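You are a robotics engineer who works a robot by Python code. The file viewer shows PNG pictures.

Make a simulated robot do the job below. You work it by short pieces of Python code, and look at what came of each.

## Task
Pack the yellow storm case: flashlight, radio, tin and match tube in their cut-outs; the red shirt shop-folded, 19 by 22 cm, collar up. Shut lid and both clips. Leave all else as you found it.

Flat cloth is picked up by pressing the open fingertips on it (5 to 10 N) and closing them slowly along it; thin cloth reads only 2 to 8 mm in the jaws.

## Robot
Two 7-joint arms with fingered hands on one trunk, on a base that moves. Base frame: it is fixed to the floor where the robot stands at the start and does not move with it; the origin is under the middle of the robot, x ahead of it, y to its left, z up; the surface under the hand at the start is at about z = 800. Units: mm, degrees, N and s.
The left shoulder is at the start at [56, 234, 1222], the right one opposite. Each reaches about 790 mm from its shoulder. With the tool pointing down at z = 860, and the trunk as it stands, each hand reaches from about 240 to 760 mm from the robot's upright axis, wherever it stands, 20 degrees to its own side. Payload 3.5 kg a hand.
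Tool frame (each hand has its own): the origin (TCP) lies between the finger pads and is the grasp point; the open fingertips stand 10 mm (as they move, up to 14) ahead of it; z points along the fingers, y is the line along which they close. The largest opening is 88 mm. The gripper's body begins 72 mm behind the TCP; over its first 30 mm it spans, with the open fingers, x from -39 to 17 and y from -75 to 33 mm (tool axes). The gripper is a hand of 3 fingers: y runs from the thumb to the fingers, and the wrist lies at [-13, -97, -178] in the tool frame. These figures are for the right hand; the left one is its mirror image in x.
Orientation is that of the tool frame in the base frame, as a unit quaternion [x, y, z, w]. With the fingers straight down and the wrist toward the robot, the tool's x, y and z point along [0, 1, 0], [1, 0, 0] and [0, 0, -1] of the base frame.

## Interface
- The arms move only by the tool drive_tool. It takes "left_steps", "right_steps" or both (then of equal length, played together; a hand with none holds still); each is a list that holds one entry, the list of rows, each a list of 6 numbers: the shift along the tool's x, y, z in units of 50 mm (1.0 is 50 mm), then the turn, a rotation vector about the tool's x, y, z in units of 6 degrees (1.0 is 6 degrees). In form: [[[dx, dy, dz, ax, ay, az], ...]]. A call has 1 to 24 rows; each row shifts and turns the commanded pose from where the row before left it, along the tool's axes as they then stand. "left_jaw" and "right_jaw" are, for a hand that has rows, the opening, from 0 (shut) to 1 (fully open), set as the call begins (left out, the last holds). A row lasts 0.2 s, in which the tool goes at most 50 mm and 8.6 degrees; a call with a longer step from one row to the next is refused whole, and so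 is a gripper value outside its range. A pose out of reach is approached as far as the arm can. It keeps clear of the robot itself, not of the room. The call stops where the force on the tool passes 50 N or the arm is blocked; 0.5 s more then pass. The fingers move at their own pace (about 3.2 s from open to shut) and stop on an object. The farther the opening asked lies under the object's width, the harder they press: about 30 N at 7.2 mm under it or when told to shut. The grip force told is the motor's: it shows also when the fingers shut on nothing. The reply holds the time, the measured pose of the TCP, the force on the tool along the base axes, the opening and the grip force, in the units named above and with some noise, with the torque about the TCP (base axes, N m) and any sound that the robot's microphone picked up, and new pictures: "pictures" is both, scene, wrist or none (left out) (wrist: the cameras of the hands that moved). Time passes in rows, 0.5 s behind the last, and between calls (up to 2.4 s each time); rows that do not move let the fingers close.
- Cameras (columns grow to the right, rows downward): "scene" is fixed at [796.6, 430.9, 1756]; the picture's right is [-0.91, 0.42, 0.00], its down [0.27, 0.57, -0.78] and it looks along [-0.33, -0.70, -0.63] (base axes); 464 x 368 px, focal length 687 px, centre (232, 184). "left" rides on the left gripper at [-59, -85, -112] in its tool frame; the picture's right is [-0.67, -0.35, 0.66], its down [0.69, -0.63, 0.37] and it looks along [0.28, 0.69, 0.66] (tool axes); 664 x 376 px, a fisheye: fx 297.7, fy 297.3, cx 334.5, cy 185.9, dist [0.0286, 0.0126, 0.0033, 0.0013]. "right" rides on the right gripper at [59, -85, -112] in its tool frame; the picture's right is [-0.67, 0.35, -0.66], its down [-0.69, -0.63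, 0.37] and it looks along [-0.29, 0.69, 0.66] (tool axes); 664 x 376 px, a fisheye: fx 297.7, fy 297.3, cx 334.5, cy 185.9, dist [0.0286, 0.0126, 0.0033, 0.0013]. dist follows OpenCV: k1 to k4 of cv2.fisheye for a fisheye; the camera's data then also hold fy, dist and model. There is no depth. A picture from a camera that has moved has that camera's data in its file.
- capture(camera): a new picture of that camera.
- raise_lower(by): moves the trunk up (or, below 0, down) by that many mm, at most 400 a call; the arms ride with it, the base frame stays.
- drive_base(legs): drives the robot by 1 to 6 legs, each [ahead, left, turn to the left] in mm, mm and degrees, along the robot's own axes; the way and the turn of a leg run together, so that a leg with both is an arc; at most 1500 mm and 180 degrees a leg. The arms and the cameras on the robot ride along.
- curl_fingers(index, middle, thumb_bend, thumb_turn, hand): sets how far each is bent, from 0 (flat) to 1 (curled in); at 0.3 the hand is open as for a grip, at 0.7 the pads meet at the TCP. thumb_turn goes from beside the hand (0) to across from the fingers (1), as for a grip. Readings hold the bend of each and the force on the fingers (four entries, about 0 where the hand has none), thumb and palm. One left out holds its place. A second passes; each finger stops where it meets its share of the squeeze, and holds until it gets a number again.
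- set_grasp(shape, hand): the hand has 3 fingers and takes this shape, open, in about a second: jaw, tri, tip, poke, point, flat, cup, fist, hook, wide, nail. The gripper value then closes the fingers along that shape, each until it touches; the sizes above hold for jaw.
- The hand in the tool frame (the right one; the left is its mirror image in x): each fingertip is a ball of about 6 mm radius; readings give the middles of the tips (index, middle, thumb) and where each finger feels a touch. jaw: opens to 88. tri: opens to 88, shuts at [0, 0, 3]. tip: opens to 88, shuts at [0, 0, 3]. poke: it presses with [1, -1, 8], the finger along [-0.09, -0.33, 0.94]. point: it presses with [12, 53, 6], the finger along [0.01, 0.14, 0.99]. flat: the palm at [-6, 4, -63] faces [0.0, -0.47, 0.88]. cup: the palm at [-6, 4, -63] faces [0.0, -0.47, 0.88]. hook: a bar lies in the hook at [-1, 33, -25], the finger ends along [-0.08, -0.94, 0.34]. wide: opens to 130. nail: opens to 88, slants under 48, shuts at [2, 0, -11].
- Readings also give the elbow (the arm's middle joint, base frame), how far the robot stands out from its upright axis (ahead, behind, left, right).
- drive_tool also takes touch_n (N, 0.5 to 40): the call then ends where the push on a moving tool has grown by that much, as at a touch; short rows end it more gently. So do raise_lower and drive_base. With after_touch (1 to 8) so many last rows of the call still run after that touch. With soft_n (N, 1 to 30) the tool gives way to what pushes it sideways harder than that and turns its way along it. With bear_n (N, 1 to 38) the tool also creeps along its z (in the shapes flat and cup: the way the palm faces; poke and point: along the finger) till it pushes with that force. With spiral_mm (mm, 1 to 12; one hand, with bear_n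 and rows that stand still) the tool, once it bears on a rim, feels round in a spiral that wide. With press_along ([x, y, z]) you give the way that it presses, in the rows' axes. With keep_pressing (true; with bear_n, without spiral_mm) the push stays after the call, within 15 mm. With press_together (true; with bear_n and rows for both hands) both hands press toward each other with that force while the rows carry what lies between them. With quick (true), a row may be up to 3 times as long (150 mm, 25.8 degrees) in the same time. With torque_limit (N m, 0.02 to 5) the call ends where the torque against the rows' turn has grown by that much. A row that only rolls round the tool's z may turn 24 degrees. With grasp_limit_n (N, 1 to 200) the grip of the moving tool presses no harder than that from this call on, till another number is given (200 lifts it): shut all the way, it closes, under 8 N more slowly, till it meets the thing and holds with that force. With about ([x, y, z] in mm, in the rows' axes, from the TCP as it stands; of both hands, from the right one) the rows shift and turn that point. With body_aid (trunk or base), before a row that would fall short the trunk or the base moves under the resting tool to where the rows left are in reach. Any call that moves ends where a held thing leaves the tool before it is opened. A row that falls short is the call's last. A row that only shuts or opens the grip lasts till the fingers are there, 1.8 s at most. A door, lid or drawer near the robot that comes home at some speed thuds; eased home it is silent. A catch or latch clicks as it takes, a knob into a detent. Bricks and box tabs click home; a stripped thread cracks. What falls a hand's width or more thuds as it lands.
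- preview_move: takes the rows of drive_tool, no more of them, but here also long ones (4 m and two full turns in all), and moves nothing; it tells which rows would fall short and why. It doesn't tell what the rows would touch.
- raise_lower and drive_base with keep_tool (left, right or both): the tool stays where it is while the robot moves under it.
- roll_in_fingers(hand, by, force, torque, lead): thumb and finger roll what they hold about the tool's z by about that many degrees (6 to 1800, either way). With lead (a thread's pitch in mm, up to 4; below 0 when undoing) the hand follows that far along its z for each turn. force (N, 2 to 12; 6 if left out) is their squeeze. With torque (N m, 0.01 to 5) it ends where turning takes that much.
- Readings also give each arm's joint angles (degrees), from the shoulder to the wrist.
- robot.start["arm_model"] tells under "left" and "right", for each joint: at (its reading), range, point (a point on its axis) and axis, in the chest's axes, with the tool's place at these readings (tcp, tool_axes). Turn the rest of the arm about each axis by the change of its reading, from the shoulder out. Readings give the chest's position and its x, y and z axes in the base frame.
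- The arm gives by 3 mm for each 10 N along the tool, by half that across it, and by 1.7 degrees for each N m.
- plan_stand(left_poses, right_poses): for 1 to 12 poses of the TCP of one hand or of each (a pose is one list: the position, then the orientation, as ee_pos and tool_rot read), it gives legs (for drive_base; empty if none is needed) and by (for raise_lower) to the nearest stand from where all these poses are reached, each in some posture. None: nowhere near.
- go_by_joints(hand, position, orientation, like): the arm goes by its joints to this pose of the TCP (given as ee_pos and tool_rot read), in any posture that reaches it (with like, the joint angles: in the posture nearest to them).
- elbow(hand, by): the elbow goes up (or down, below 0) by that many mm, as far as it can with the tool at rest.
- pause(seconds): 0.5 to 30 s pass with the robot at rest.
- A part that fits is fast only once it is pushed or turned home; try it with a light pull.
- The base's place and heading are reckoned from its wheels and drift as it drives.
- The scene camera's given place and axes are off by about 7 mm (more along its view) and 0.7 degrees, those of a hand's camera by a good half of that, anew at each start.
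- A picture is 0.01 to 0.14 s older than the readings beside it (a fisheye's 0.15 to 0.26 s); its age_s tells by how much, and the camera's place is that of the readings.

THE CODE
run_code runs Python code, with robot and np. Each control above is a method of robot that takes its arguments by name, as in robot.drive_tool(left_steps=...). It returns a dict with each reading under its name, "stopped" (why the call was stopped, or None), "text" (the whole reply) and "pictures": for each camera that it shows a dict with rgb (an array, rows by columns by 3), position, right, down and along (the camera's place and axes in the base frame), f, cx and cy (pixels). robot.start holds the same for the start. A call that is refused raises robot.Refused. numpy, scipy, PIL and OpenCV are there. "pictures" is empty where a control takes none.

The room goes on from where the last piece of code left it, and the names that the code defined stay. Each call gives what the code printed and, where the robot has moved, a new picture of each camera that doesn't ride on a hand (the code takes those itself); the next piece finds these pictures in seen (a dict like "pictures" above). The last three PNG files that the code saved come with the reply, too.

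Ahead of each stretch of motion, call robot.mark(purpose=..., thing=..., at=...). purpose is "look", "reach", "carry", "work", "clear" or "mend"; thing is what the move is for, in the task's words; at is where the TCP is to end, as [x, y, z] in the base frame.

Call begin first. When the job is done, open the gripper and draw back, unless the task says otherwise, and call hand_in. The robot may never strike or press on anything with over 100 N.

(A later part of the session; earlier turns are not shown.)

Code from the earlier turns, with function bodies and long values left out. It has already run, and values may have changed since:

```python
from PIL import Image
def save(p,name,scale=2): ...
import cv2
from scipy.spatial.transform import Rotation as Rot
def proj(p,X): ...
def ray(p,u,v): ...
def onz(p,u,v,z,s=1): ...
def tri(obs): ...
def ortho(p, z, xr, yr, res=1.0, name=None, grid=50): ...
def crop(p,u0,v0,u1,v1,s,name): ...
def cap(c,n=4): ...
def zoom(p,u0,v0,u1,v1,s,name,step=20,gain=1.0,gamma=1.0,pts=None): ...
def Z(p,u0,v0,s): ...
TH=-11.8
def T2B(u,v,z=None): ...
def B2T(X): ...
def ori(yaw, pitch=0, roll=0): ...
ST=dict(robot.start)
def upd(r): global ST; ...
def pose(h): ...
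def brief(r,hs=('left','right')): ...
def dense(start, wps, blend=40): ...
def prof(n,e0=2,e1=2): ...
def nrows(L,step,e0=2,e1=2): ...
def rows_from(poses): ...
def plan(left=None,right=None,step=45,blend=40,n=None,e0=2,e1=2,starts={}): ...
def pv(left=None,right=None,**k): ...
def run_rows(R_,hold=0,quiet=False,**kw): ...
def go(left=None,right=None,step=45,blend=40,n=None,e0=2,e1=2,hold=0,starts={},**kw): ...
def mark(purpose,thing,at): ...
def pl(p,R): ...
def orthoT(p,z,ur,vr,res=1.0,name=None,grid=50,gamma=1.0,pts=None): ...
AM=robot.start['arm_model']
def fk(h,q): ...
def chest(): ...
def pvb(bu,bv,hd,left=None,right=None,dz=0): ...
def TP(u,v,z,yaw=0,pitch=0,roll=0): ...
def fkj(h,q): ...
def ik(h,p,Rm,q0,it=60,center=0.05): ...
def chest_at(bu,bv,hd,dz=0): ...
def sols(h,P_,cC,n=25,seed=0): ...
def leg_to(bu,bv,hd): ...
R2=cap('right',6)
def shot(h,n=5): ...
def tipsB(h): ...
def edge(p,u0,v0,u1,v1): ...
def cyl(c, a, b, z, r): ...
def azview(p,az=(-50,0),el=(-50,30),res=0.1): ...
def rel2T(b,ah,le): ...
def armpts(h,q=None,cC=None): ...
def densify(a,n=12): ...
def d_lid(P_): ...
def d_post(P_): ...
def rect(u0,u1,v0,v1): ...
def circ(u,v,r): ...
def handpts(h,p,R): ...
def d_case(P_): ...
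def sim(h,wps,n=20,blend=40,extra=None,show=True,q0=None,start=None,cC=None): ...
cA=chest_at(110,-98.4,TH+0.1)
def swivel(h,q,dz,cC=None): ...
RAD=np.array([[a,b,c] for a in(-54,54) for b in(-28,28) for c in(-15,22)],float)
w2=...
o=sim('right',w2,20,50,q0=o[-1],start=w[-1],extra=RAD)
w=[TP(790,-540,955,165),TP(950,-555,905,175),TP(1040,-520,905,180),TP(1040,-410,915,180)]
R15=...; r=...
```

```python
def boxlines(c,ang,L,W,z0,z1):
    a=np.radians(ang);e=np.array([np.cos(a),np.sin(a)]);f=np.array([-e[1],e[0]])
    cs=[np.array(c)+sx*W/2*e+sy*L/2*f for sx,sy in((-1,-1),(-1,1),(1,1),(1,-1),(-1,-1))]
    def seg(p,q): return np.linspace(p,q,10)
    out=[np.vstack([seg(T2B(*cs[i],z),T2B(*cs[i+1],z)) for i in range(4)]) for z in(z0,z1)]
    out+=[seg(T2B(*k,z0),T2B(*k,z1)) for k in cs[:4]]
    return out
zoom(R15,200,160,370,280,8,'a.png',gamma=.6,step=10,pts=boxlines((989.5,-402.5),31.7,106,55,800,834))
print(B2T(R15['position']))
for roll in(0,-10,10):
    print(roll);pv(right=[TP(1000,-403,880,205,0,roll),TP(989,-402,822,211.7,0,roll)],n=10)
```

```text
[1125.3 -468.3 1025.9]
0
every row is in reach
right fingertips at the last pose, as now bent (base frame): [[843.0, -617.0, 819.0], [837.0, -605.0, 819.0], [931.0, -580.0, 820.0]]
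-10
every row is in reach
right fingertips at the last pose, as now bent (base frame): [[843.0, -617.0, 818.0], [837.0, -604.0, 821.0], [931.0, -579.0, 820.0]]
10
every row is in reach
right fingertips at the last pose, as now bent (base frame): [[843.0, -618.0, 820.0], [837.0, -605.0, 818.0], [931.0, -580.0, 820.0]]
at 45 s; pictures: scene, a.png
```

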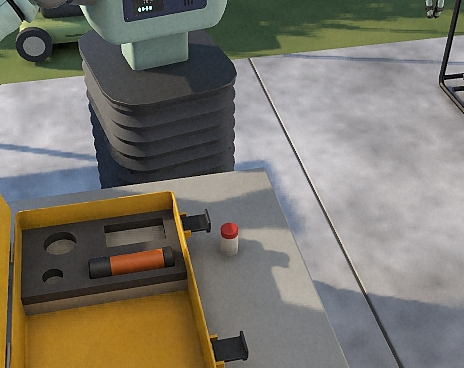

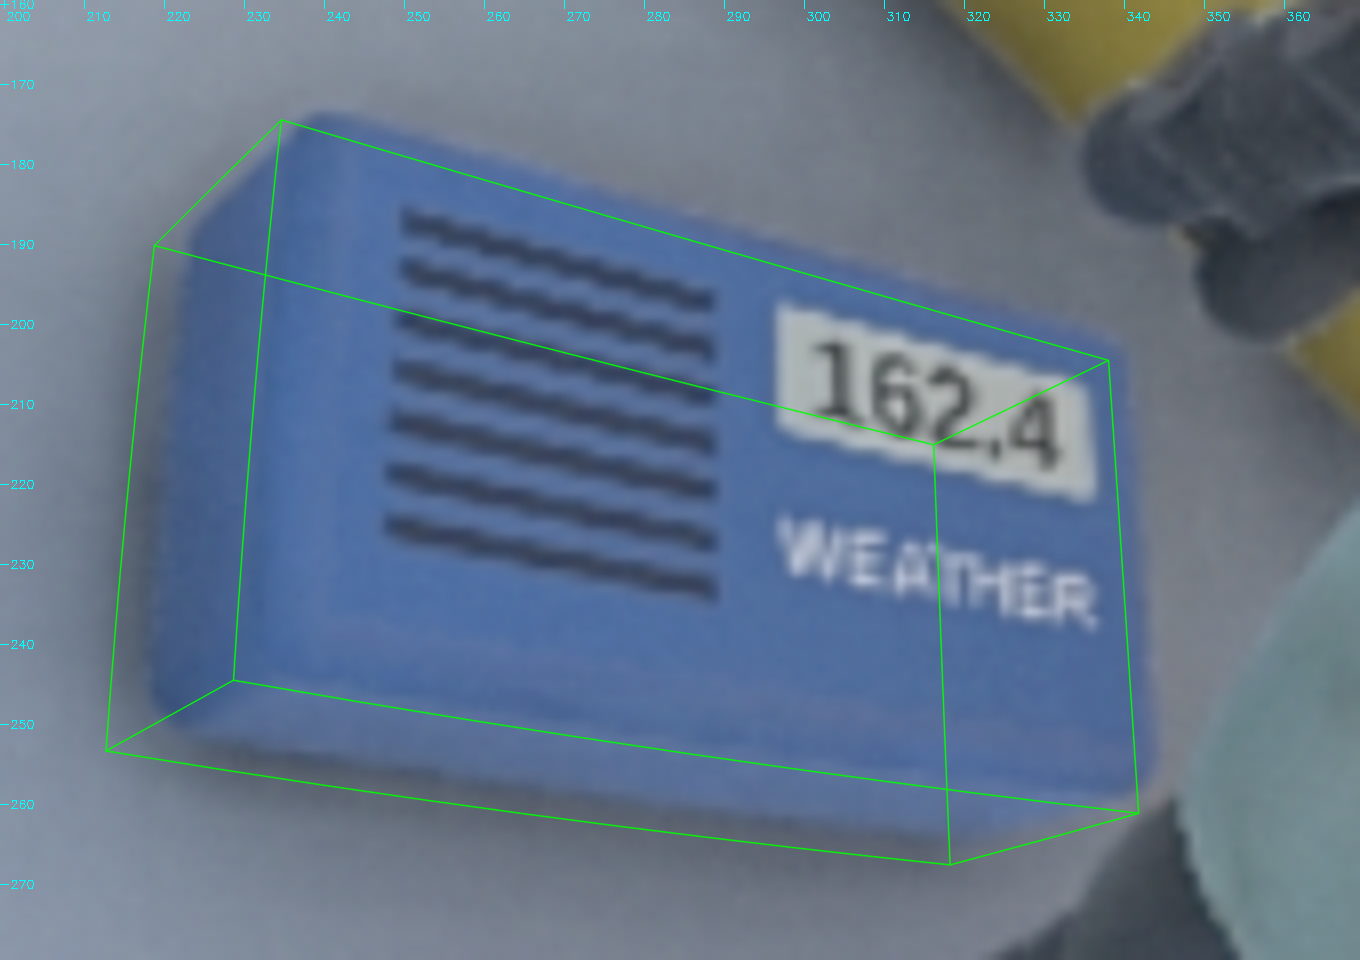

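```python
w=[TP(990,-402,875,209),TP(986.5,-401.8,858,211.7),TP(986.5,-401.8,827,211.7)]
sim('right',w,6,20)
r=pv(right=w,n=12,blend=20)
if 'every row' in r['text']:
    mark('reach','radio',w[-1][0])
    r=go(right=w,step=32,blend=20,e0=1,e1=3,hold=1);print(r['right_joint angles'])
    R16=shot('right');zoom(R16,170,130,450,340,5,'a.png',gamma=.6,step=10,pts=boxlines((986.2,-401.6),31.7,106,56,800,835))
```

```text
[1040. -409.  914.] [  22.   66.    5.   52.  141. -129.  -58.] e0 elb [1021. -660. 1097.] arm-lid 159 post 236 | hand-lid 69 case 104
[1030. -407.  906.] [  25.   65.    1.   50.  142. -132.  -61.] e0 elb [1015. -650. 1095.] arm-lid 148 post 247 | hand-lid 59 case 90
[1019. -406.  897.] [  27.   64.   -2.   49.  143. -134.  -64.] e0 elb [1008. -641. 1094.] arm-lid 136 post 258 | hand-lid 49 case 76
[1008. -404.  889.] [  29.   63.   -6.   48.  143. -137.  -67.] e0 elb [1001. -632. 1092.] arm-lid 124 post 269 | hand-lid 41 case 63
[ 997. -403.  881.] [  32.   61.  -10.   48.  144. -138.  -70.] e0 elb [ 994. -623. 1091.] arm-lid 112 post 281 | hand-lid 32 case 51
[ 988. -402.  863.] [  34.   59.  -13.   45.  142. -139.  -76.] e0 elb [ 983. -613. 1085.] arm-lid 100 post 296 | hand-lid 26 case 42
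[ 986. -402.  827.] [  36.   54.  -12.   36.  132. -136.  -85.] e0 elb [ 963. -601. 1072.] arm-lid 94 post 318 | hand-lid 34 case 41
every row is in reach
right fingertips at the last pose, as now bent (base frame): [[841.0, -617.0, 824.0], [835.0, -604.0, 824.0], [929.0, -579.0, 825.0]]
t 47.0 stopped: None
  right pos [ 882.7 -595.7  827.1] T [ 985.9 -402.6  827.1] yaw -160.0 z [0.0, -0.003, -1.0] F [0.6, -0.5, 1.5] w 81.8 gf 0.1 ff [0.0, 0.1, 0.0, 0.0, 0.0, 0.1]
   right joints allow a turn about the tool's z of: [290.0, -120.0]
[33.9, 52.4, -3.6, 39.9, 129.9, -141.8, -79.3]
at 47 s; pictures: scene, a.png
```

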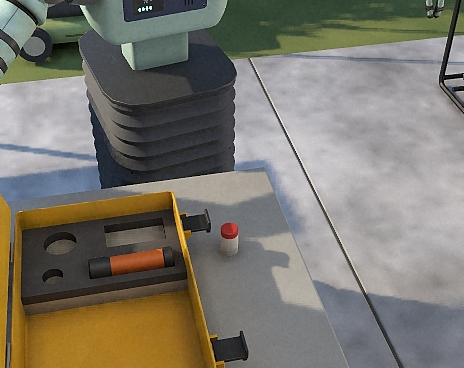

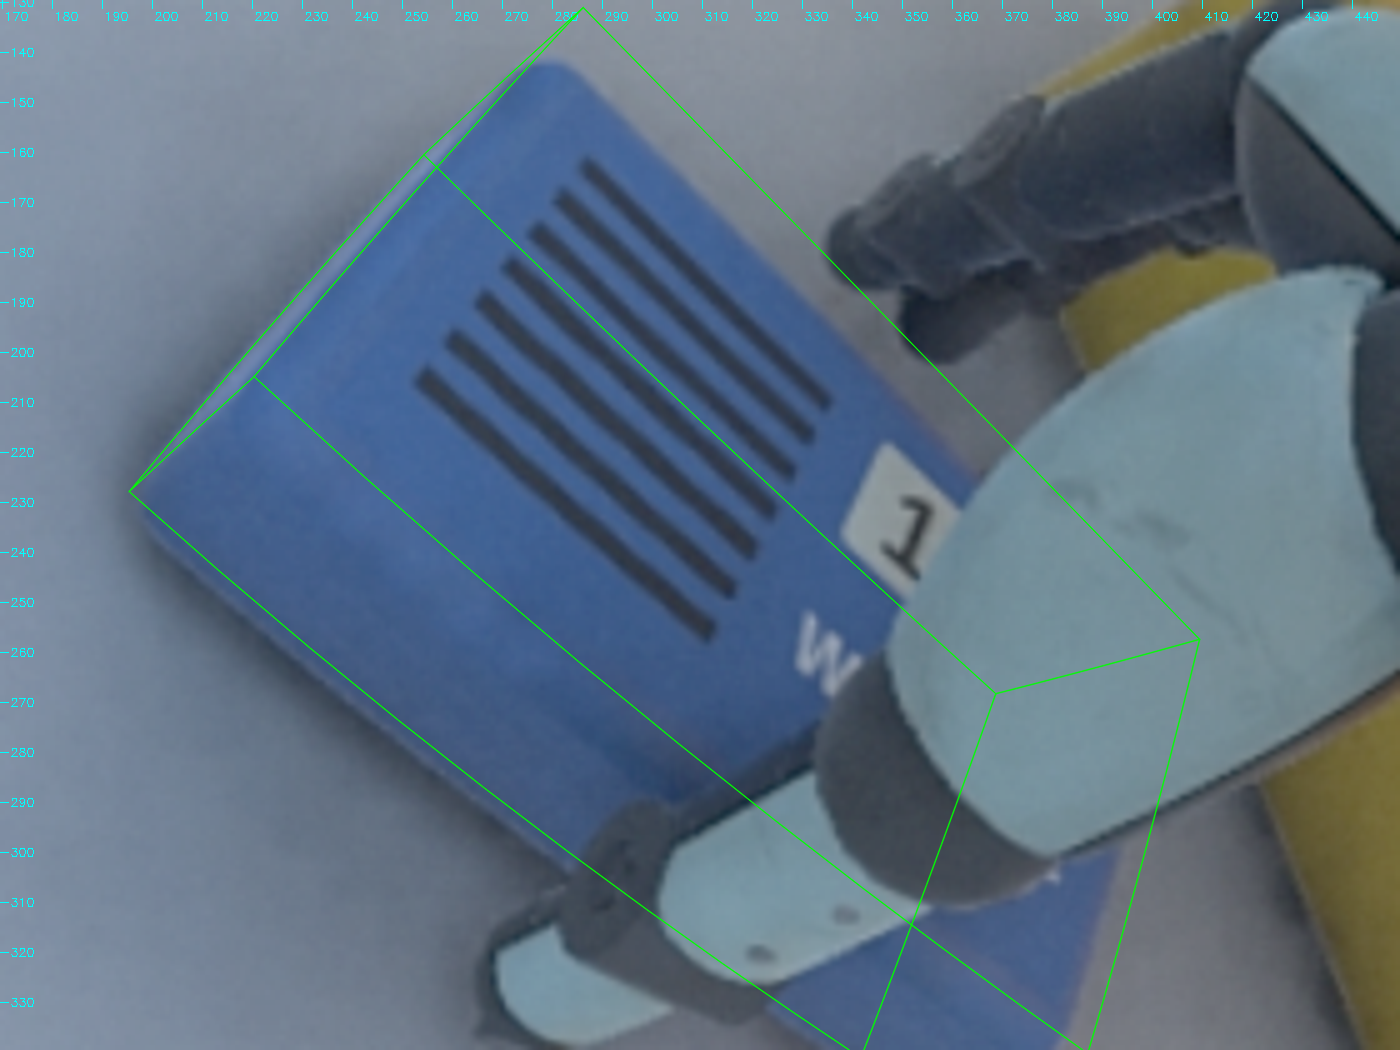

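```python
a_=Z(R15,200,160,8);b_=Z(R16,170,130,5)
for p1,p2 in[((403,218),(584,162)),((716,302),(829,407)),((386,522),(419,374)),((718,592),(712,638)),((777,302),(887,441)),((777,426),(840,531))]:
    X,e=tri([a_(*p1),b_(*p2)]);print(B2T(X),e)
```

```text
[ 990.6 -446.8  828.9] [1.5, 1.5]
[ 968.4 -414.7  826.2] [1.5, 1.5]
[1018.  -429.8  829.5] [1.7, 1.7]
[ 997.1 -397.5  827.4] [1.6, 1.6]
[ 962.  -408.8  826.1] [1.3, 1.3]
[ 976.2 -401.8  827.9] [1.4, 1.4]
at 47 s; pictures: none, as the robot has not moved
```

```python
r=go(right=[TP(987.5,-401.5,822,211.7)],n=1,right_jaw=0.0,grasp_limit_n=25,hold=5)
print(r['right_fingertips'])
R17=shot('right');zoom(R17,170,120,450,376,5,'a.png',gamma=.6,step=10)
```

```text
t 48.7 stopped: None
  right pos [ 884.3 -594.8  821.6] T [ 987.2 -401.4  821.6] yaw -160.0 z [0.003, -0.002, -1.0] F [1.2, 0.4, 1.9] w 62.2 gf 24.9 ff [3.6, 5.3, 0.1, 0.1, 8.5, 0.0]
   right joints allow a turn about the tool's z of: [290.0, -120.0]
[[5.3, 38.7, 5.2], [-8.4, 32.9, 3.6], [0.3, -32.9, 3.2]]
at 49 s; pictures: scene, a.png
```

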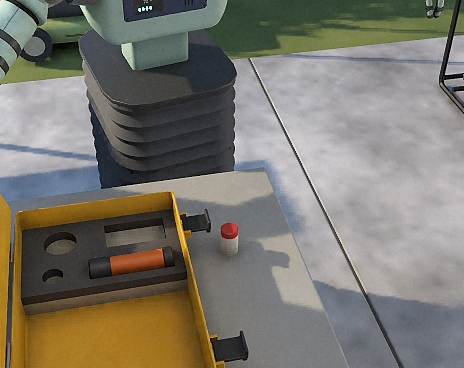

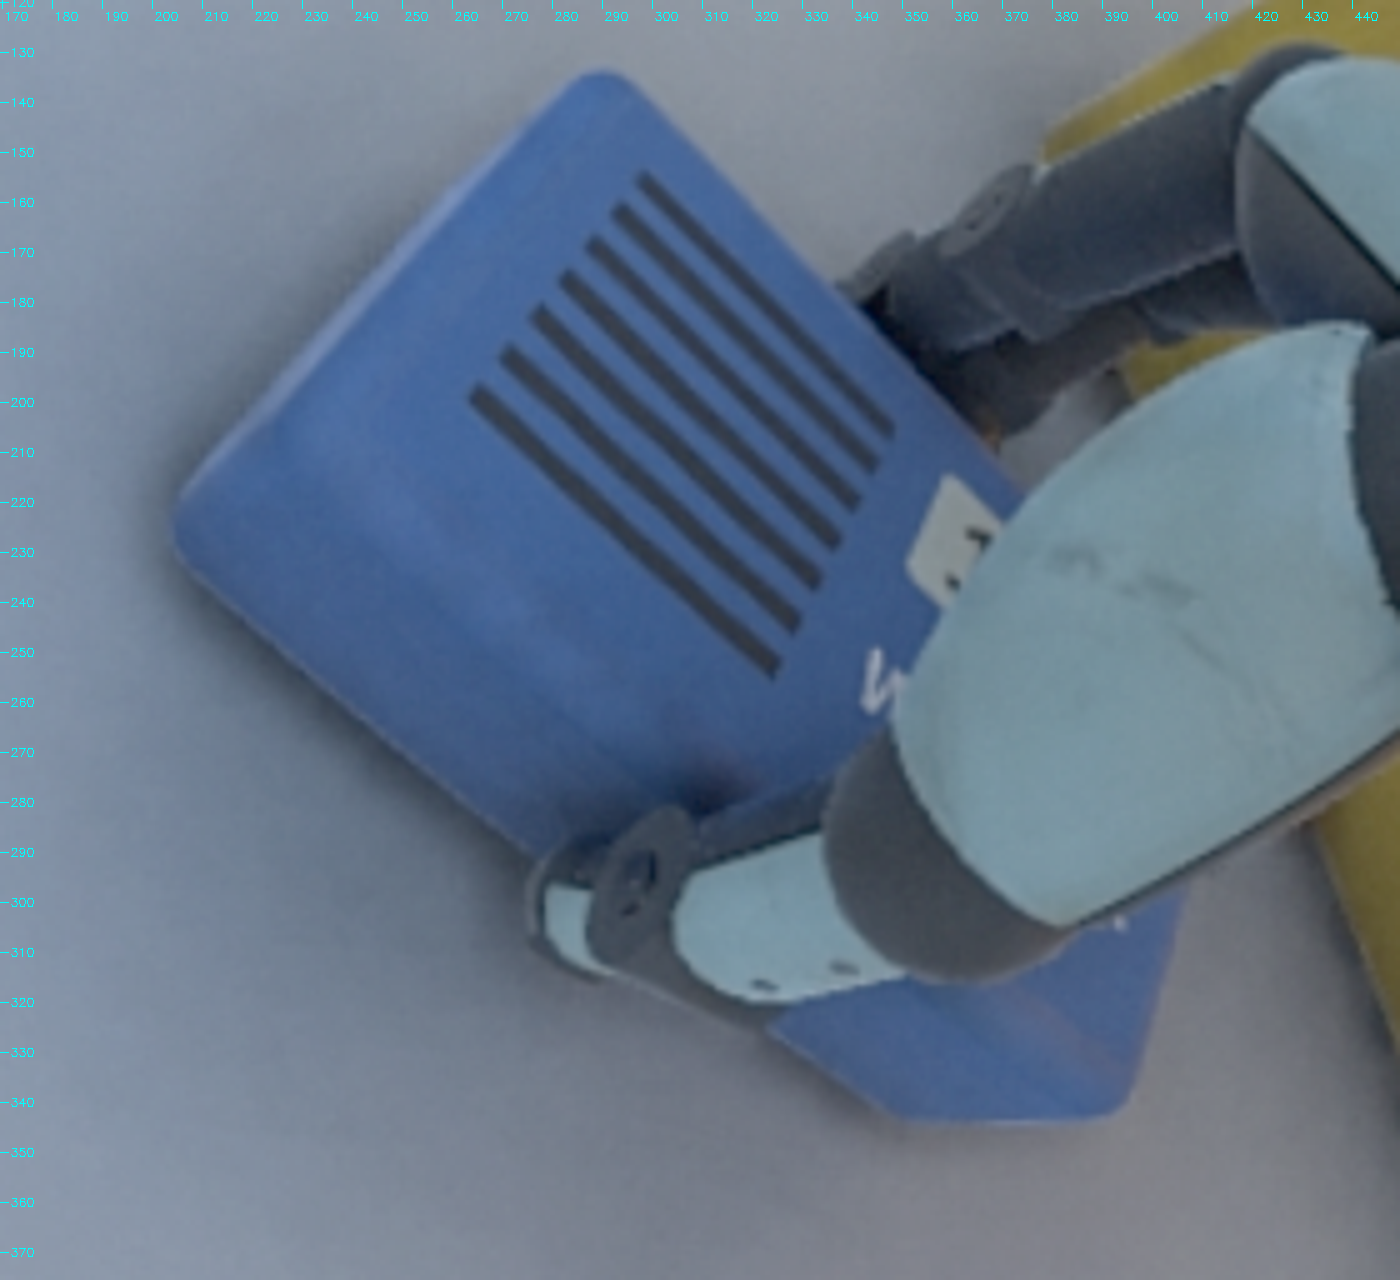

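```python
r=upd(robot.pause(seconds=0.8));print('\n'.join(l for l in r['text'].split('\n') if not l.startswith('left')))
```

```text
t: 49.5
right_ee_pos: [884.1, -594.8, 821.6]
right_tool_rot: [0.819, -0.574, 0.002, 0.0]
right_wrist_force: [0.9, 0.2, 1.6]
right_mean force: [0.86, 0.3, 1.86]
right_wrist_torque: [0.23, 0.09, 0.15]
right_grip_width: 53.2
right_gripper_force: 25.0
right_shape: jaw
right_bend: [0.42, 0.45, 0.51, 0.99]
right_finger forces: [11.0, 12.5, 0.0, 0.0, 22.9, 0.0]
right_fingertips: [[4.1, 35.4, 4.2], [-10.2, 33.2, 2.9], [2.3, -31.1, 3.4]]
right_touch: [[5.8, 30.4, -14.7], [-10.1, 29.9, 3.1], [1.1, -27.4, 3.2]]
right_joint angles: [34.9, 51.7, -3.4, 37.5, 127.4, -140.7, -81.7]
right_elbow: [816.0, -787.0, 1062.0]
trunk travel left (down, up): [-280.0, 174.0]
robot x, y, heading: [360.2, -985.5, 89.2]
stands out: [500.0, 250.0, 590.0, 660.0]
chest position: [357.1, -983.9, 1204.3]
chest axes: [[0.0155, 0.9963, -0.0843], [-0.9999, 0.0155, 0.0002], [0.0015, 0.0843, 0.9964]]
at 49 s; pictures: scene
```

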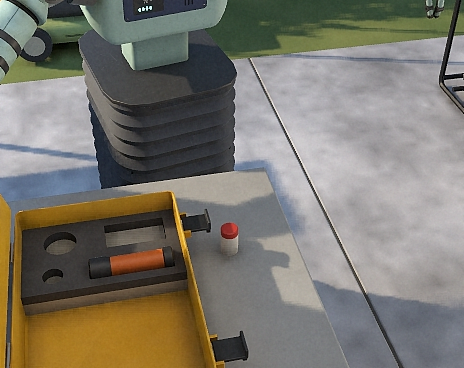

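```python
R18=shot('right')
def toolplane(p,x0,yr=(-90,70),zr=(-110,40),res=0.2,name=None):
    tp,tR=p['tool'];Y,Zz=np.meshgrid(np.arange(yr[0],yr[1],res),np.arange(zr[0],zr[1],res))
    X=tp+tR.apply(np.stack([np.full_like(Y,x0),Y,Zz],-1).reshape(-1,3));uv=proj(p,X).reshape(Y.shape+(2,)).astype(np.float32)
    src=(255*(p['rgb']/255.)**.6).astype(np.uint8);im=np.ascontiguousarray(cv2.remap(src,uv[...,0],uv[...,1],cv2.INTER_CUBIC))
    for y in range(int(yr[0]),int(yr[1]),10):
        c=int((y-yr[0])/res);cv2.line(im,(c,0),(c,im.shape[0]),(0,200,200),1);cv2.putText(im,str(y),(c+2,12),0,.4,(255,0,0),1)
    for z in range(int(zr[0]),int(zr[1]),10):
        c=int((z-zr[0])/res);cv2.line(im,(0,c),(im.shape[1],c),(0,200,200),1);cv2.putText(im,str(z),(2,c+12),0,.4,(255,0,0),1)
    if name: Image.fromarray(im).save(name)
    return im
Image.fromarray(np.hstack([toolplane(R18,4),toolplane(R2|{'tool':(np.array([309,-617.3,1035.4]),ori(-11.4))},4)])).save('a.png')
RAD=np.array([[a,b,c] for a in(-54,54) for b in(-28,30) for c in(-18,22)],float)
w=[TP(992,-403,862,208),TP(1008,-480,885,190),TP(995,-555,905,178),TP(850,-565,955,172),TP(750,-510,968,160),TP(680,-410,962,115),TP(667,-398,935,92),TP(667,-398.5,900,90)]
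o=sim('right',w,24,50,extra=RAD);r=pv(right=w,n=24,blend=50)
```

```text
[ 987. -401.  822.] [  37.   51.   -4.   34.  126. -140.  -84.] e0 elb [ 954. -597. 1066.] arm-lid 88 post 328 | hand-lid 35 case 42
[ 992. -406.  857.] [  32.   56.   -4.   45.  137. -142.  -72.] e0 elb [ 980. -619. 1073.] arm-lid 105 post 295 | hand-lid 33 case 46
[ 998. -430.  870.] [  21.   61.   -3.   58.  142. -135.  -67.] e0 elb [1010. -658. 1075.] arm-lid 125 post 246 | hand-lid 35 case 51
[1003. -458.  878.] [  10.   65.    2.   68.  144. -126.  -65.] e0 elb [1034. -700. 1081.] arm-lid 132 post 203 | hand-lid 39 case 56
[1005. -489.  887.] [  -2.   68.    9.   78.  144. -117.  -63.] e0 elb [1051. -744. 1091.] arm-lid 134 post 166 | hand-lid 44 case 65
[1000. -524.  897.] [ -16.   68.   18.   89.  143. -109.  -60.] e0 elb [1062. -791. 1102.] arm-lid 140 post 141 | hand-lid 54 case 81
[ 983. -549.  908.] [ -25.   67.   24.   99.  140. -103.  -56.] e0 elb [1065. -825. 1109.] arm-lid 140 post 131 | hand-lid 62 case 84
[ 952. -558.  920.] [-28.  66.  27. 107. 138. -98. -51.] e0 elb [1065. -838. 1112.] arm-lid 124 post 134 | hand-lid 52 case 66
[ 916. -560.  932.] [-29.  67.  27. 115. 135. -93. -44.] e0 elb [1066. -839. 1115.] arm-lid 108 post 138 | hand-lid 51 case 52
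[ 880. -562.  944.] [-28.  68.  26. 122. 131. -89. -37.] e0 elb [1068. -834. 1118.] arm-lid 104 post 139 | hand-lid 58 case 55
[ 845. -557.  954.] [-25.  70.  22. 127. 126. -83. -29.] e0 elb [1069. -817. 1121.] arm-lid 106 post 136 | hand-lid 59 case 53
[ 811. -543.  960.] [-18.  73.  16. 130. 120. -77. -20.] e0 elb [1070. -789. 1126.] arm-lid 110 post 137 | hand-lid 69 case 46
[ 778. -525.  964.] [ -8.  76.   6. 132. 113. -71. -10.] e0 elb [1067. -755. 1131.] arm-lid 120 post 149 | hand-lid 88 case 41
[ 754. -508.  967.] [  1.  77.  -3. 132. 105. -68.   1.] e0 elb [1060. -726. 1134.] arm-lid 128 post 167 | hand-lid 106 case 42
[ 738. -493.  967.] [  9.  77. -10. 133.  98. -67.  12.] e0 elb [1054. -706. 1132.] arm-lid 130 post 183 | hand-lid 116 case 42
[ 727. -478.  966.] [ 14.  76. -15. 132.  91. -68.  24.] e0 elb [1047. -691. 1127.] arm-lid 130 post 197 | hand-lid 122 case 41
[ 717. -463.  965.] [ 19.  74. -20. 132.  85. -71.  35.] e0 elb [1038. -675. 1121.] arm-lid 129 post 214 | hand-lid 129 case 40
[ 707. -448.  964.] [ 24.  71. -24. 131.  80. -75.  46.] e0 elb [1027. -658. 1113.] arm-lid 126 post 233 | hand-lid 137 case 39
[ 697. -434.  963.] [ 28.  68. -28. 130.  76. -80.  56.] e0 elb [1014. -641. 1106.] arm-lid 121 post 254 | hand-lid 145 case 38
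[ 687. -420.  962.] [ 33.  65. -31. 128.  73. -85.  66.] e0 elb [1000. -625. 1099.] arm-lid 115 post 275 | hand-lid 154 case 37
[ 680. -410.  958.] [ 35.  62. -35. 127.  70. -90.  76.] e0 elb [ 987. -613. 1093.] arm-lid 111 post 293 | hand-lid 160 case 33
[ 675. -405.  951.] [ 37.  60. -37. 126.  67. -96.  86.] e0 elb [ 975. -605. 1086.] arm-lid 110 post 307 | hand-lid 165 case 26
[ 671. -402.  943.] [  39.   57.  -40.  125.   66. -102.   95.] e0 elb [ 964. -598. 1079.] arm-lid 111 post 320 | hand-lid 169 case 18
[ 668. -399.  933.] [  40.   55.  -42.  124.   64. -107.  103.] e0 elb [ 952. -593. 1070.] arm-lid 113 post 332 | hand-lid 174 case 8
[ 667. -398.  900.] [  37.   52.  -44.  121.   58. -105.  105.] e0 elb [ 945. -601. 1051.] arm-lid 119 post 332 | hand-lid 177 case 0
every row is in reach
right fingertips at the last pose, as now bent (base frame): [[574.0, -492.0, 897.0], [589.0, -497.0, 898.0], [565.0, -558.0, 898.0]]
at 49 s; pictures: scene, a.png
```

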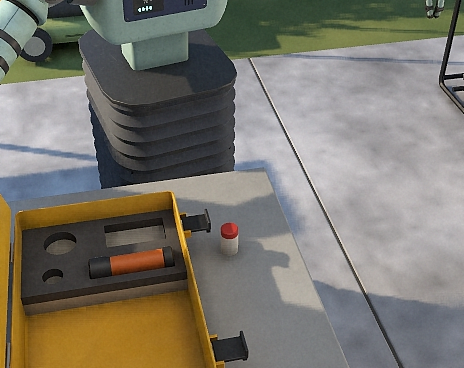

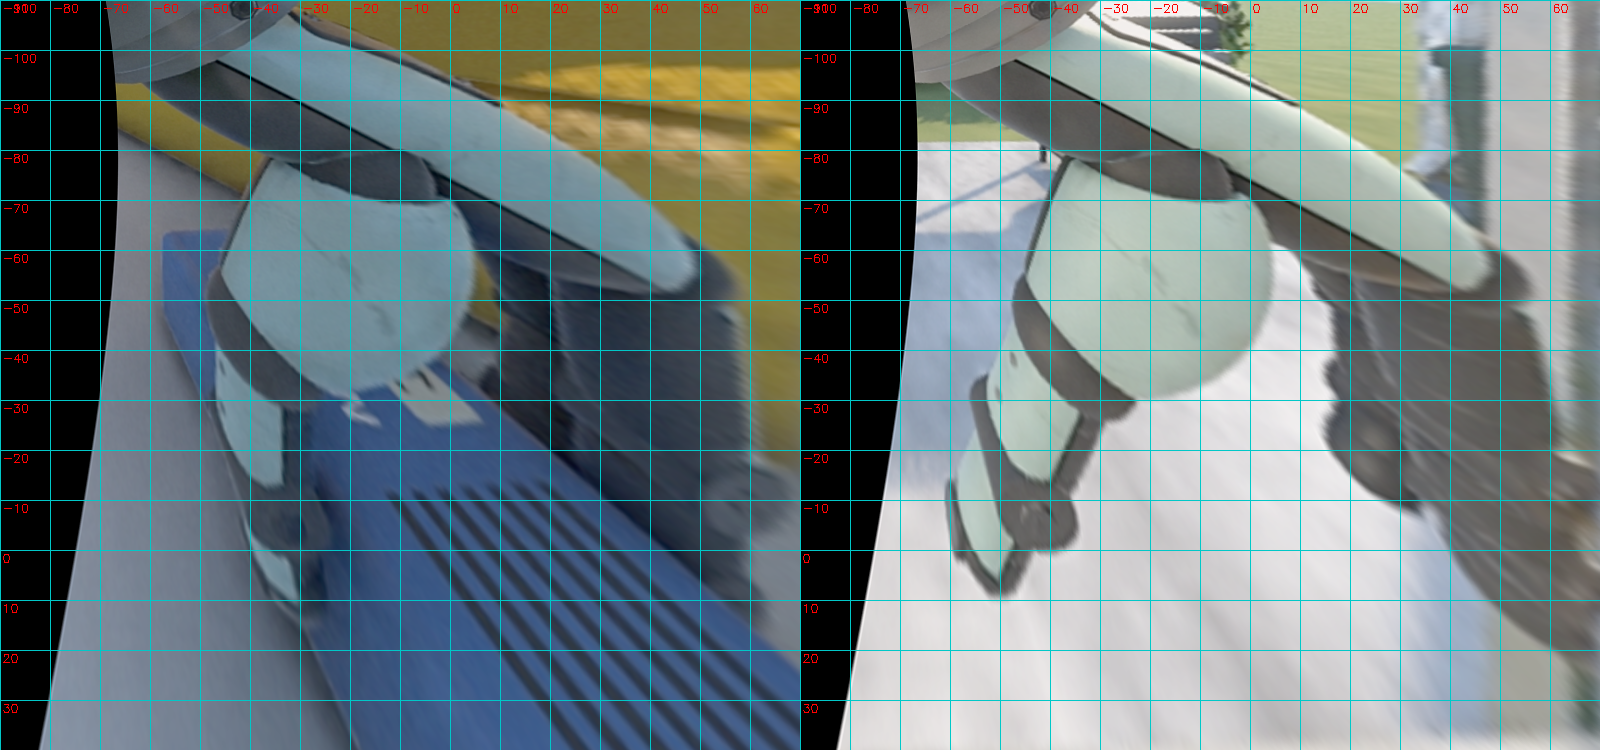

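```python
mark('carry','radio',T2B(667,-399,864))
w=[TP(992,-403,862,208),TP(1008,-480,885,190),TP(995,-555,905,178),TP(850,-565,955,172),TP(750,-510,968,160),TP(680,-410,962,115),TP(667,-398,940,92),TP(667,-398.5,912,90)]
r=go(right=w,step=38,blend=50,hold=1);print(r['right_joint angles'],r['right_fingertips'],r.get('right_touch'))
R19=shot('right');S19=cap('scene',6);save(R19,'a.png');zoom(S19,60,150,220,290,8,'b.png',gamma=.7)
```

```text
t 57.1 stopped: None
  right pos [ 572.2 -527.8  914.1] T [ 668.  -399.6  914.1] yaw 78.3 z [0.002, 0.004, -1.0] F [-0.3, 0.0, -0.5] w 51.8 gf 24.8 ff [10.1, 12.4, 0.1, 0.1, 22.7, 0.0]
   right joints allow a turn about the tool's z of: [60.0, -310.0]
[28.1, 40.2, -29.0, 122.6, 57.2, -117.0, 96.2] [[4.0, 35.1, 5.4], [-8.8, 33.6, 4.0], [-0.5, -31.0, 2.9]] [[6.1, 31.5, -13.7], [-8.6, 31.1, 4.4], [0.0, -27.2, 2.6]]
at 57 s; pictures: scene, a.png, b.png
```

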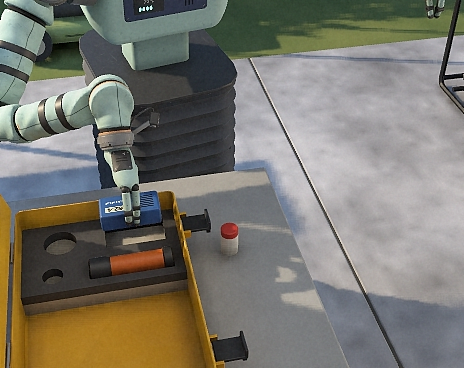

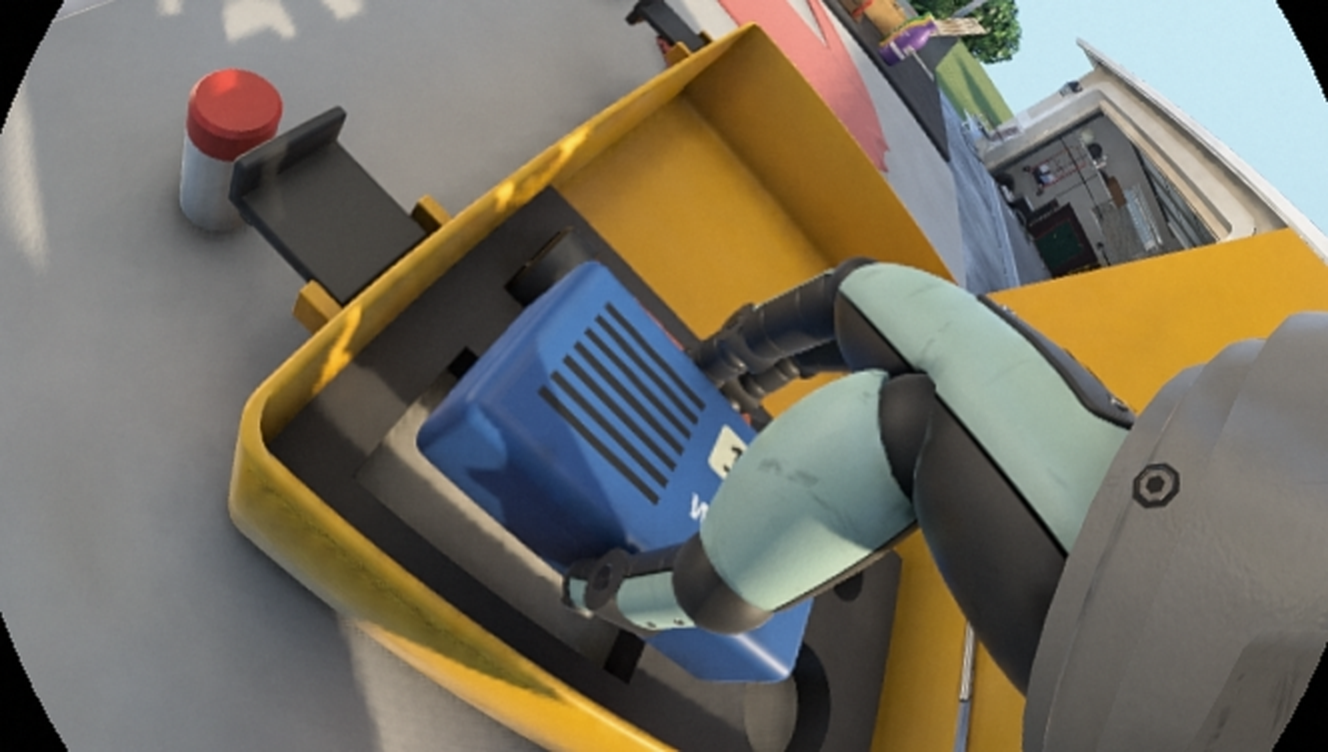

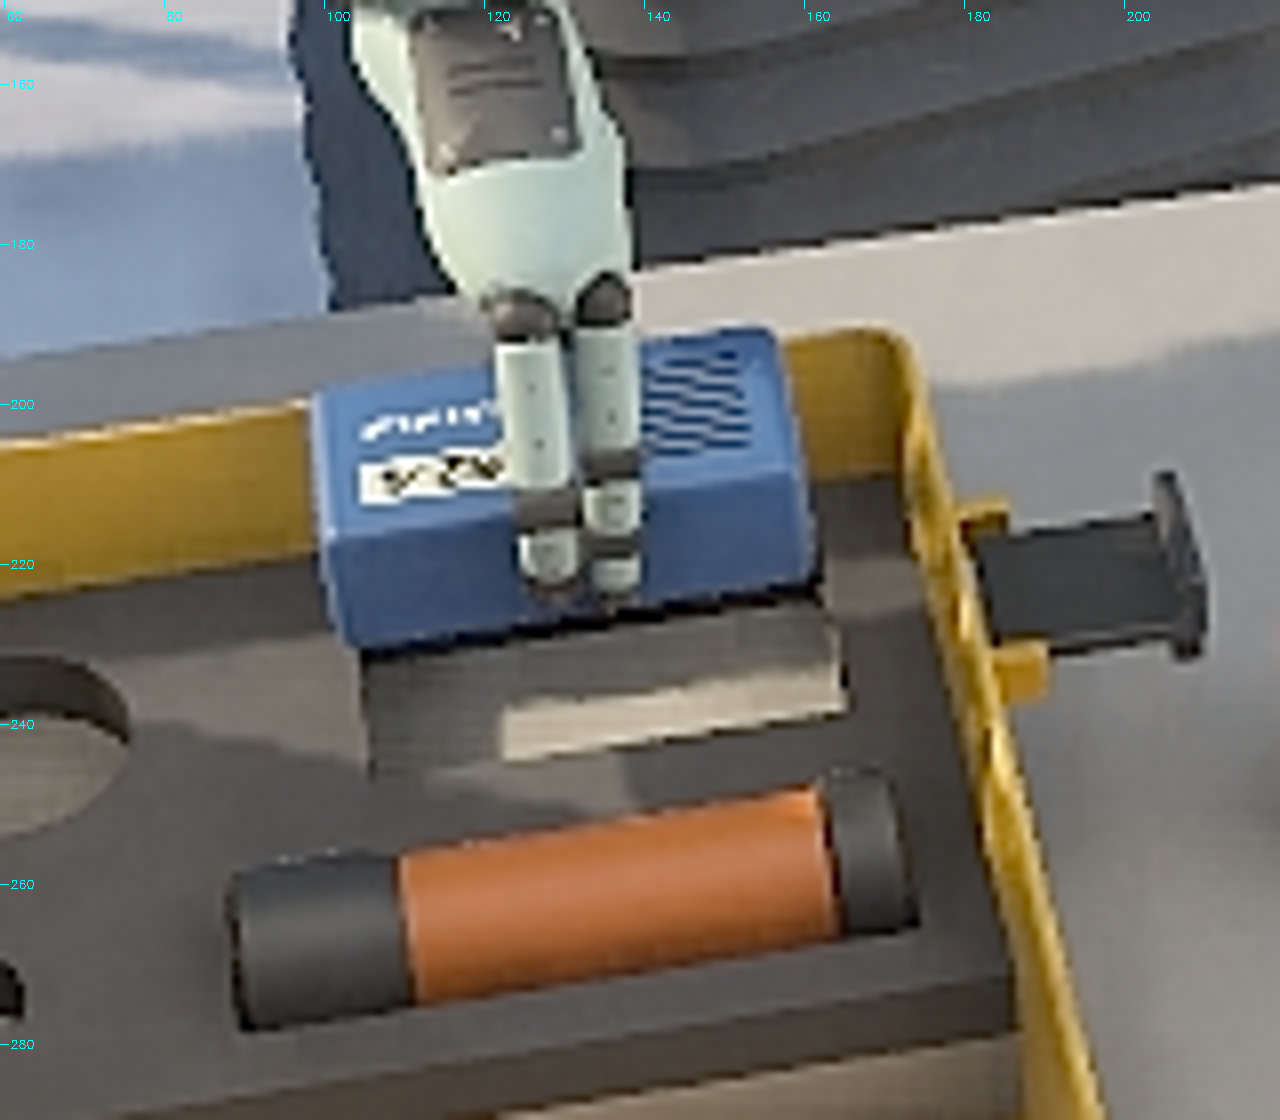

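```python
from scipy.optimize import least_squares
from scipy import ndimage as ndi
def sil(p,score,thr,seed,excl=None):
    a=p['rgb'].astype(np.float32);s=score(a);s4=cv2.resize(s,None,fx=4,fy=4,interpolation=cv2.INTER_CUBIC)
    m=ndi.binary_opening(s4>thr,iterations=3);lab,n=ndi.label(m);ids={lab[int(y*4),int(x*4)] for x,y in seed}-{0}
    m=ndi.binary_fill_holes(np.isin(lab,list(ids))).astype(np.uint8)
    cs=np.vstack([c[:,0] for c in cv2.findContours(m,cv2.RETR_EXTERNAL,cv2.CHAIN_APPROX_NONE)[0]])[::8].astype(float)
    return (cs+.5)/4-.5
def rays(p,uv): return np.array([ray(p,u,v) for u,v in uv])
def raydist(sdf,o,D,t0,t1):
    a=np.full(len(D),t0,float);b=np.full(len(D),t1,float)
    for i in range(36):
        m1=a+(b-a)/3;m2=b-(b-a)/3;c=sdf(o+D*m1[:,None])<sdf(o+D*m2[:,None]);b=np.where(c,m2,b);a=np.where(c,a,m1)
    return sdf(o+D*((a+b)/2)[:,None])
def sdbox(c,R,h,r):
    def f(X):
        q=np.abs((X-c)@R)-(np.array(h)-r);return np.linalg.norm(np.maximum(q,0),axis=1)+np.minimum(q.max(1),0)-r
    return f
blue=lambda a:(a[...,2]-a[...,0])/(a.sum(2)+30)
def showpts(p,uv,box,s,name,col=None):
    zoom(p,*box,s,name,gamma=.6,step=10);im=np.array(Image.open(name))
    for i,(u,v) in enumerate(uv): cv2.circle(im,(int((u-box[0]+.5)*s),int((v-box[1]+.5)*s)),2,(255,0,0) if col is None or not col[i] else (0,255,0),-1)
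    Image.fromarray(im).save(name)
U18=sil(R18,blue,.2,[(250,230),(380,325)]);U19=sil(R19,blue,.17,[(250,240),(380,325),(280,170)]);U15=sil(R15,blue,.2,[(240,220)])
showpts(R18,U18,(190,120,430,360),5,'a.png');showpts(R19,U19,(170,120,430,360),5,'b.png');showpts(R15,U15,(200,160,370,280),6,'c.png')
```

```text
at 57 s; pictures: a.png, b.png, c.png
```

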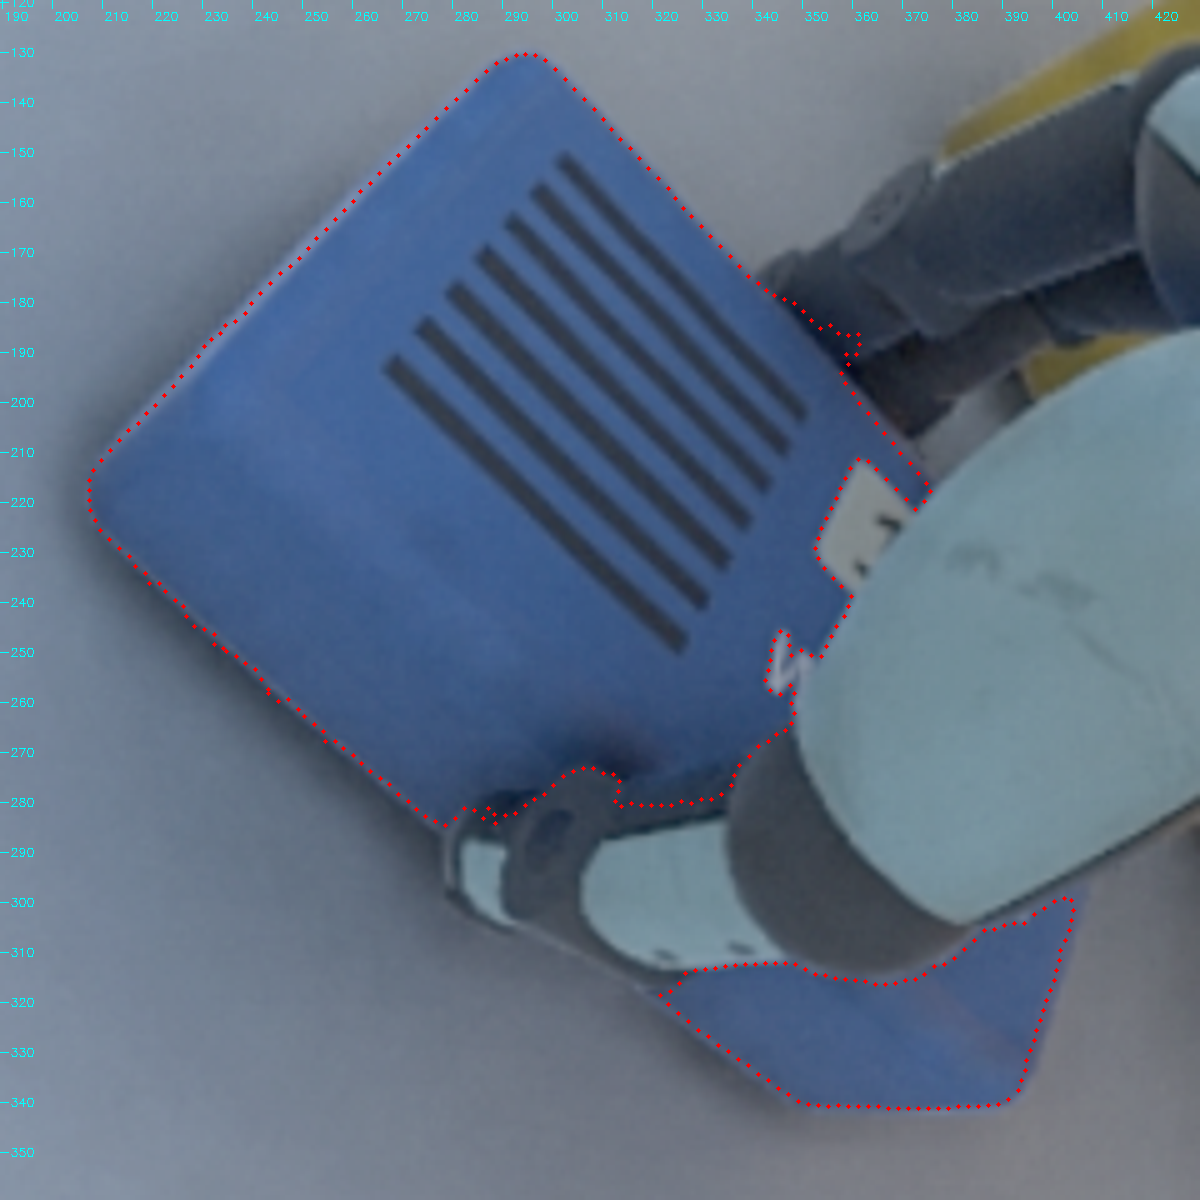

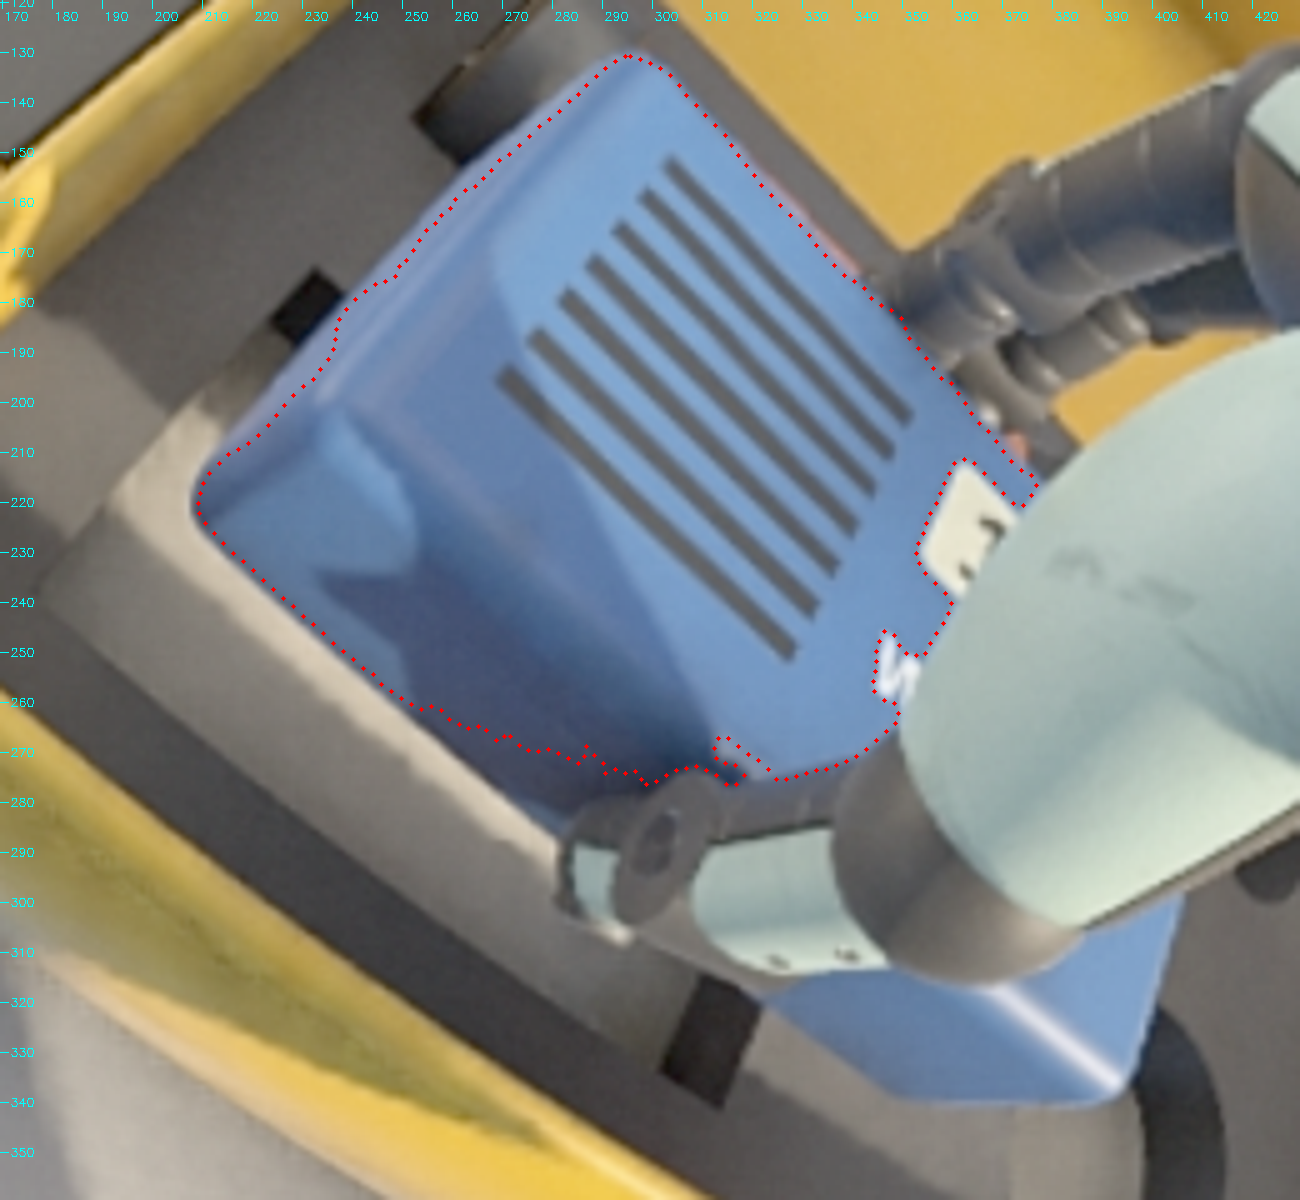

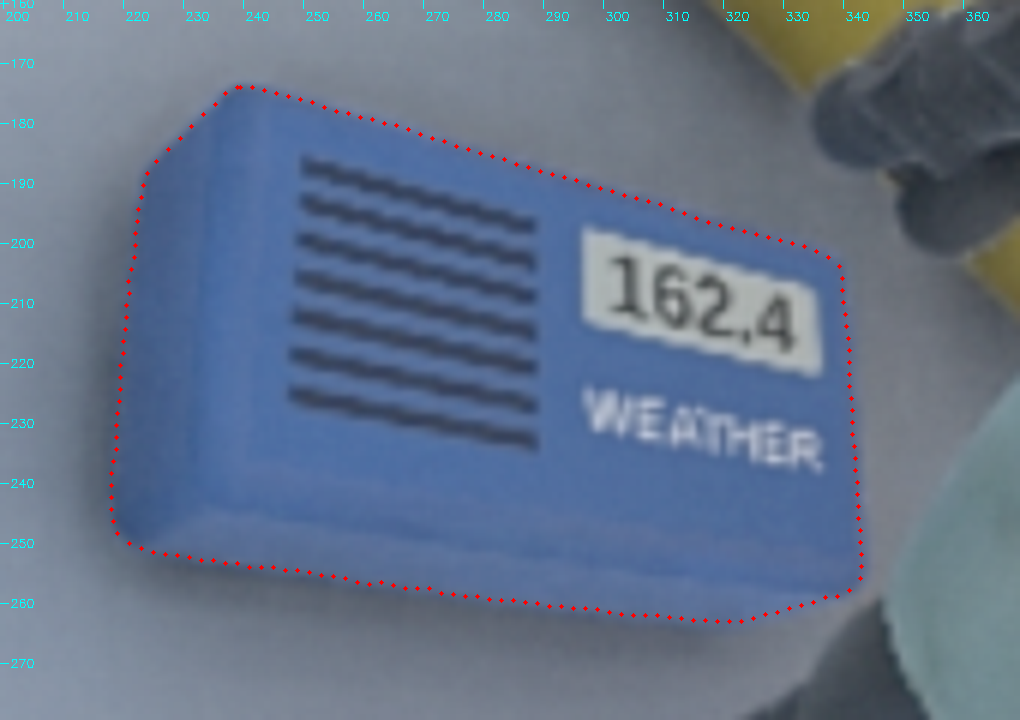

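```python
keep=[i for i,(u,v) in enumerate(U18) if not((u>278 and 178<v<318 and u<378) or (u>=378 and u<402 and v<316))]
def fitbox(p,U,x0,z0=800):
    D=rays(p,U);o=np.array(p['position'])
    def f(x):
        R=Rot.from_euler('z',x[2]+TH,degrees=True).as_matrix();c=T2B(x[0],x[1],z0+x[5]/2)
        return raydist(sdbox(c,R,[x[4]/2,x[3]/2,x[5]/2],x[6]),o,D,50,400)
    s=least_squares(f,x0,loss='soft_l1',f_scale=.3,diff_step=1e-4);return s.x,np.sqrt(np.mean(s.fun**2))
x15,e=fitbox(R15,U15,[986,-401,31,106,56,36,4]);print(x15.round(2),e)
x18,e=fitbox(R18,U18[keep],[986,-401,31,106,56,36,4]);print(x18.round(2),e)
tp,tR=R18['tool'];cen=tR.inv().apply(T2B(x18[0],x18[1],800+x18[5]/2)-tp);Rin=tR.inv()*Rot.from_euler('z',x18[2]+TH,degrees=True);print('in hand',cen,Rin.as_matrix().round(3).tolist())
tp,tR=R19['tool'];print('now',B2T(tp+tR.apply(cen)),(Rot.from_euler('z',-TH,degrees=True)*tR*Rin).as_euler('zyx',degrees=True))
z_=Z(R19,170,120,5)
for nm,xy in[('FL',(316,268)),('FR',(36,587)),('BR',(724,1108))]:
    for zz in(855,857): print(nm,zz,B2T(onz(*z_(*xy),zz)))
orthoT(R19,856,(570,850),(-460,-290),0.25,'a.png',10,.5,pts=[rect(611,722.3,-368.5,-428.7)])
```

```text
[ 985.1 -401.5   32.   107.4   56.1   35.3    4.8] 0.19909897868791607
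[ 984.3 -399.8   30.3  108.4   58.9   33.6    4.3] 0.24418319432921956
in hand [-2.9  1.5  4.8] [[0.026, -1.0, 0.003], [-1.0, -0.026, -0.002], [0.002, -0.003, -1.0]]
now [ 670.9 -398.1  909.3] [-91.4  -0.3   0.4]
FL 855 [ 612.6 -368.1  855. ]
FL 857 [ 612.6 -369.5  857. ]
FR 855 [ 612.8 -428.   855. ]
FR 857 [ 612.8 -428.7  857. ]
BR 855 [ 726.  -427.2  855. ]
BR 857 [ 724.6 -427.9  857. ]
at 57 s; pictures: a.png
```

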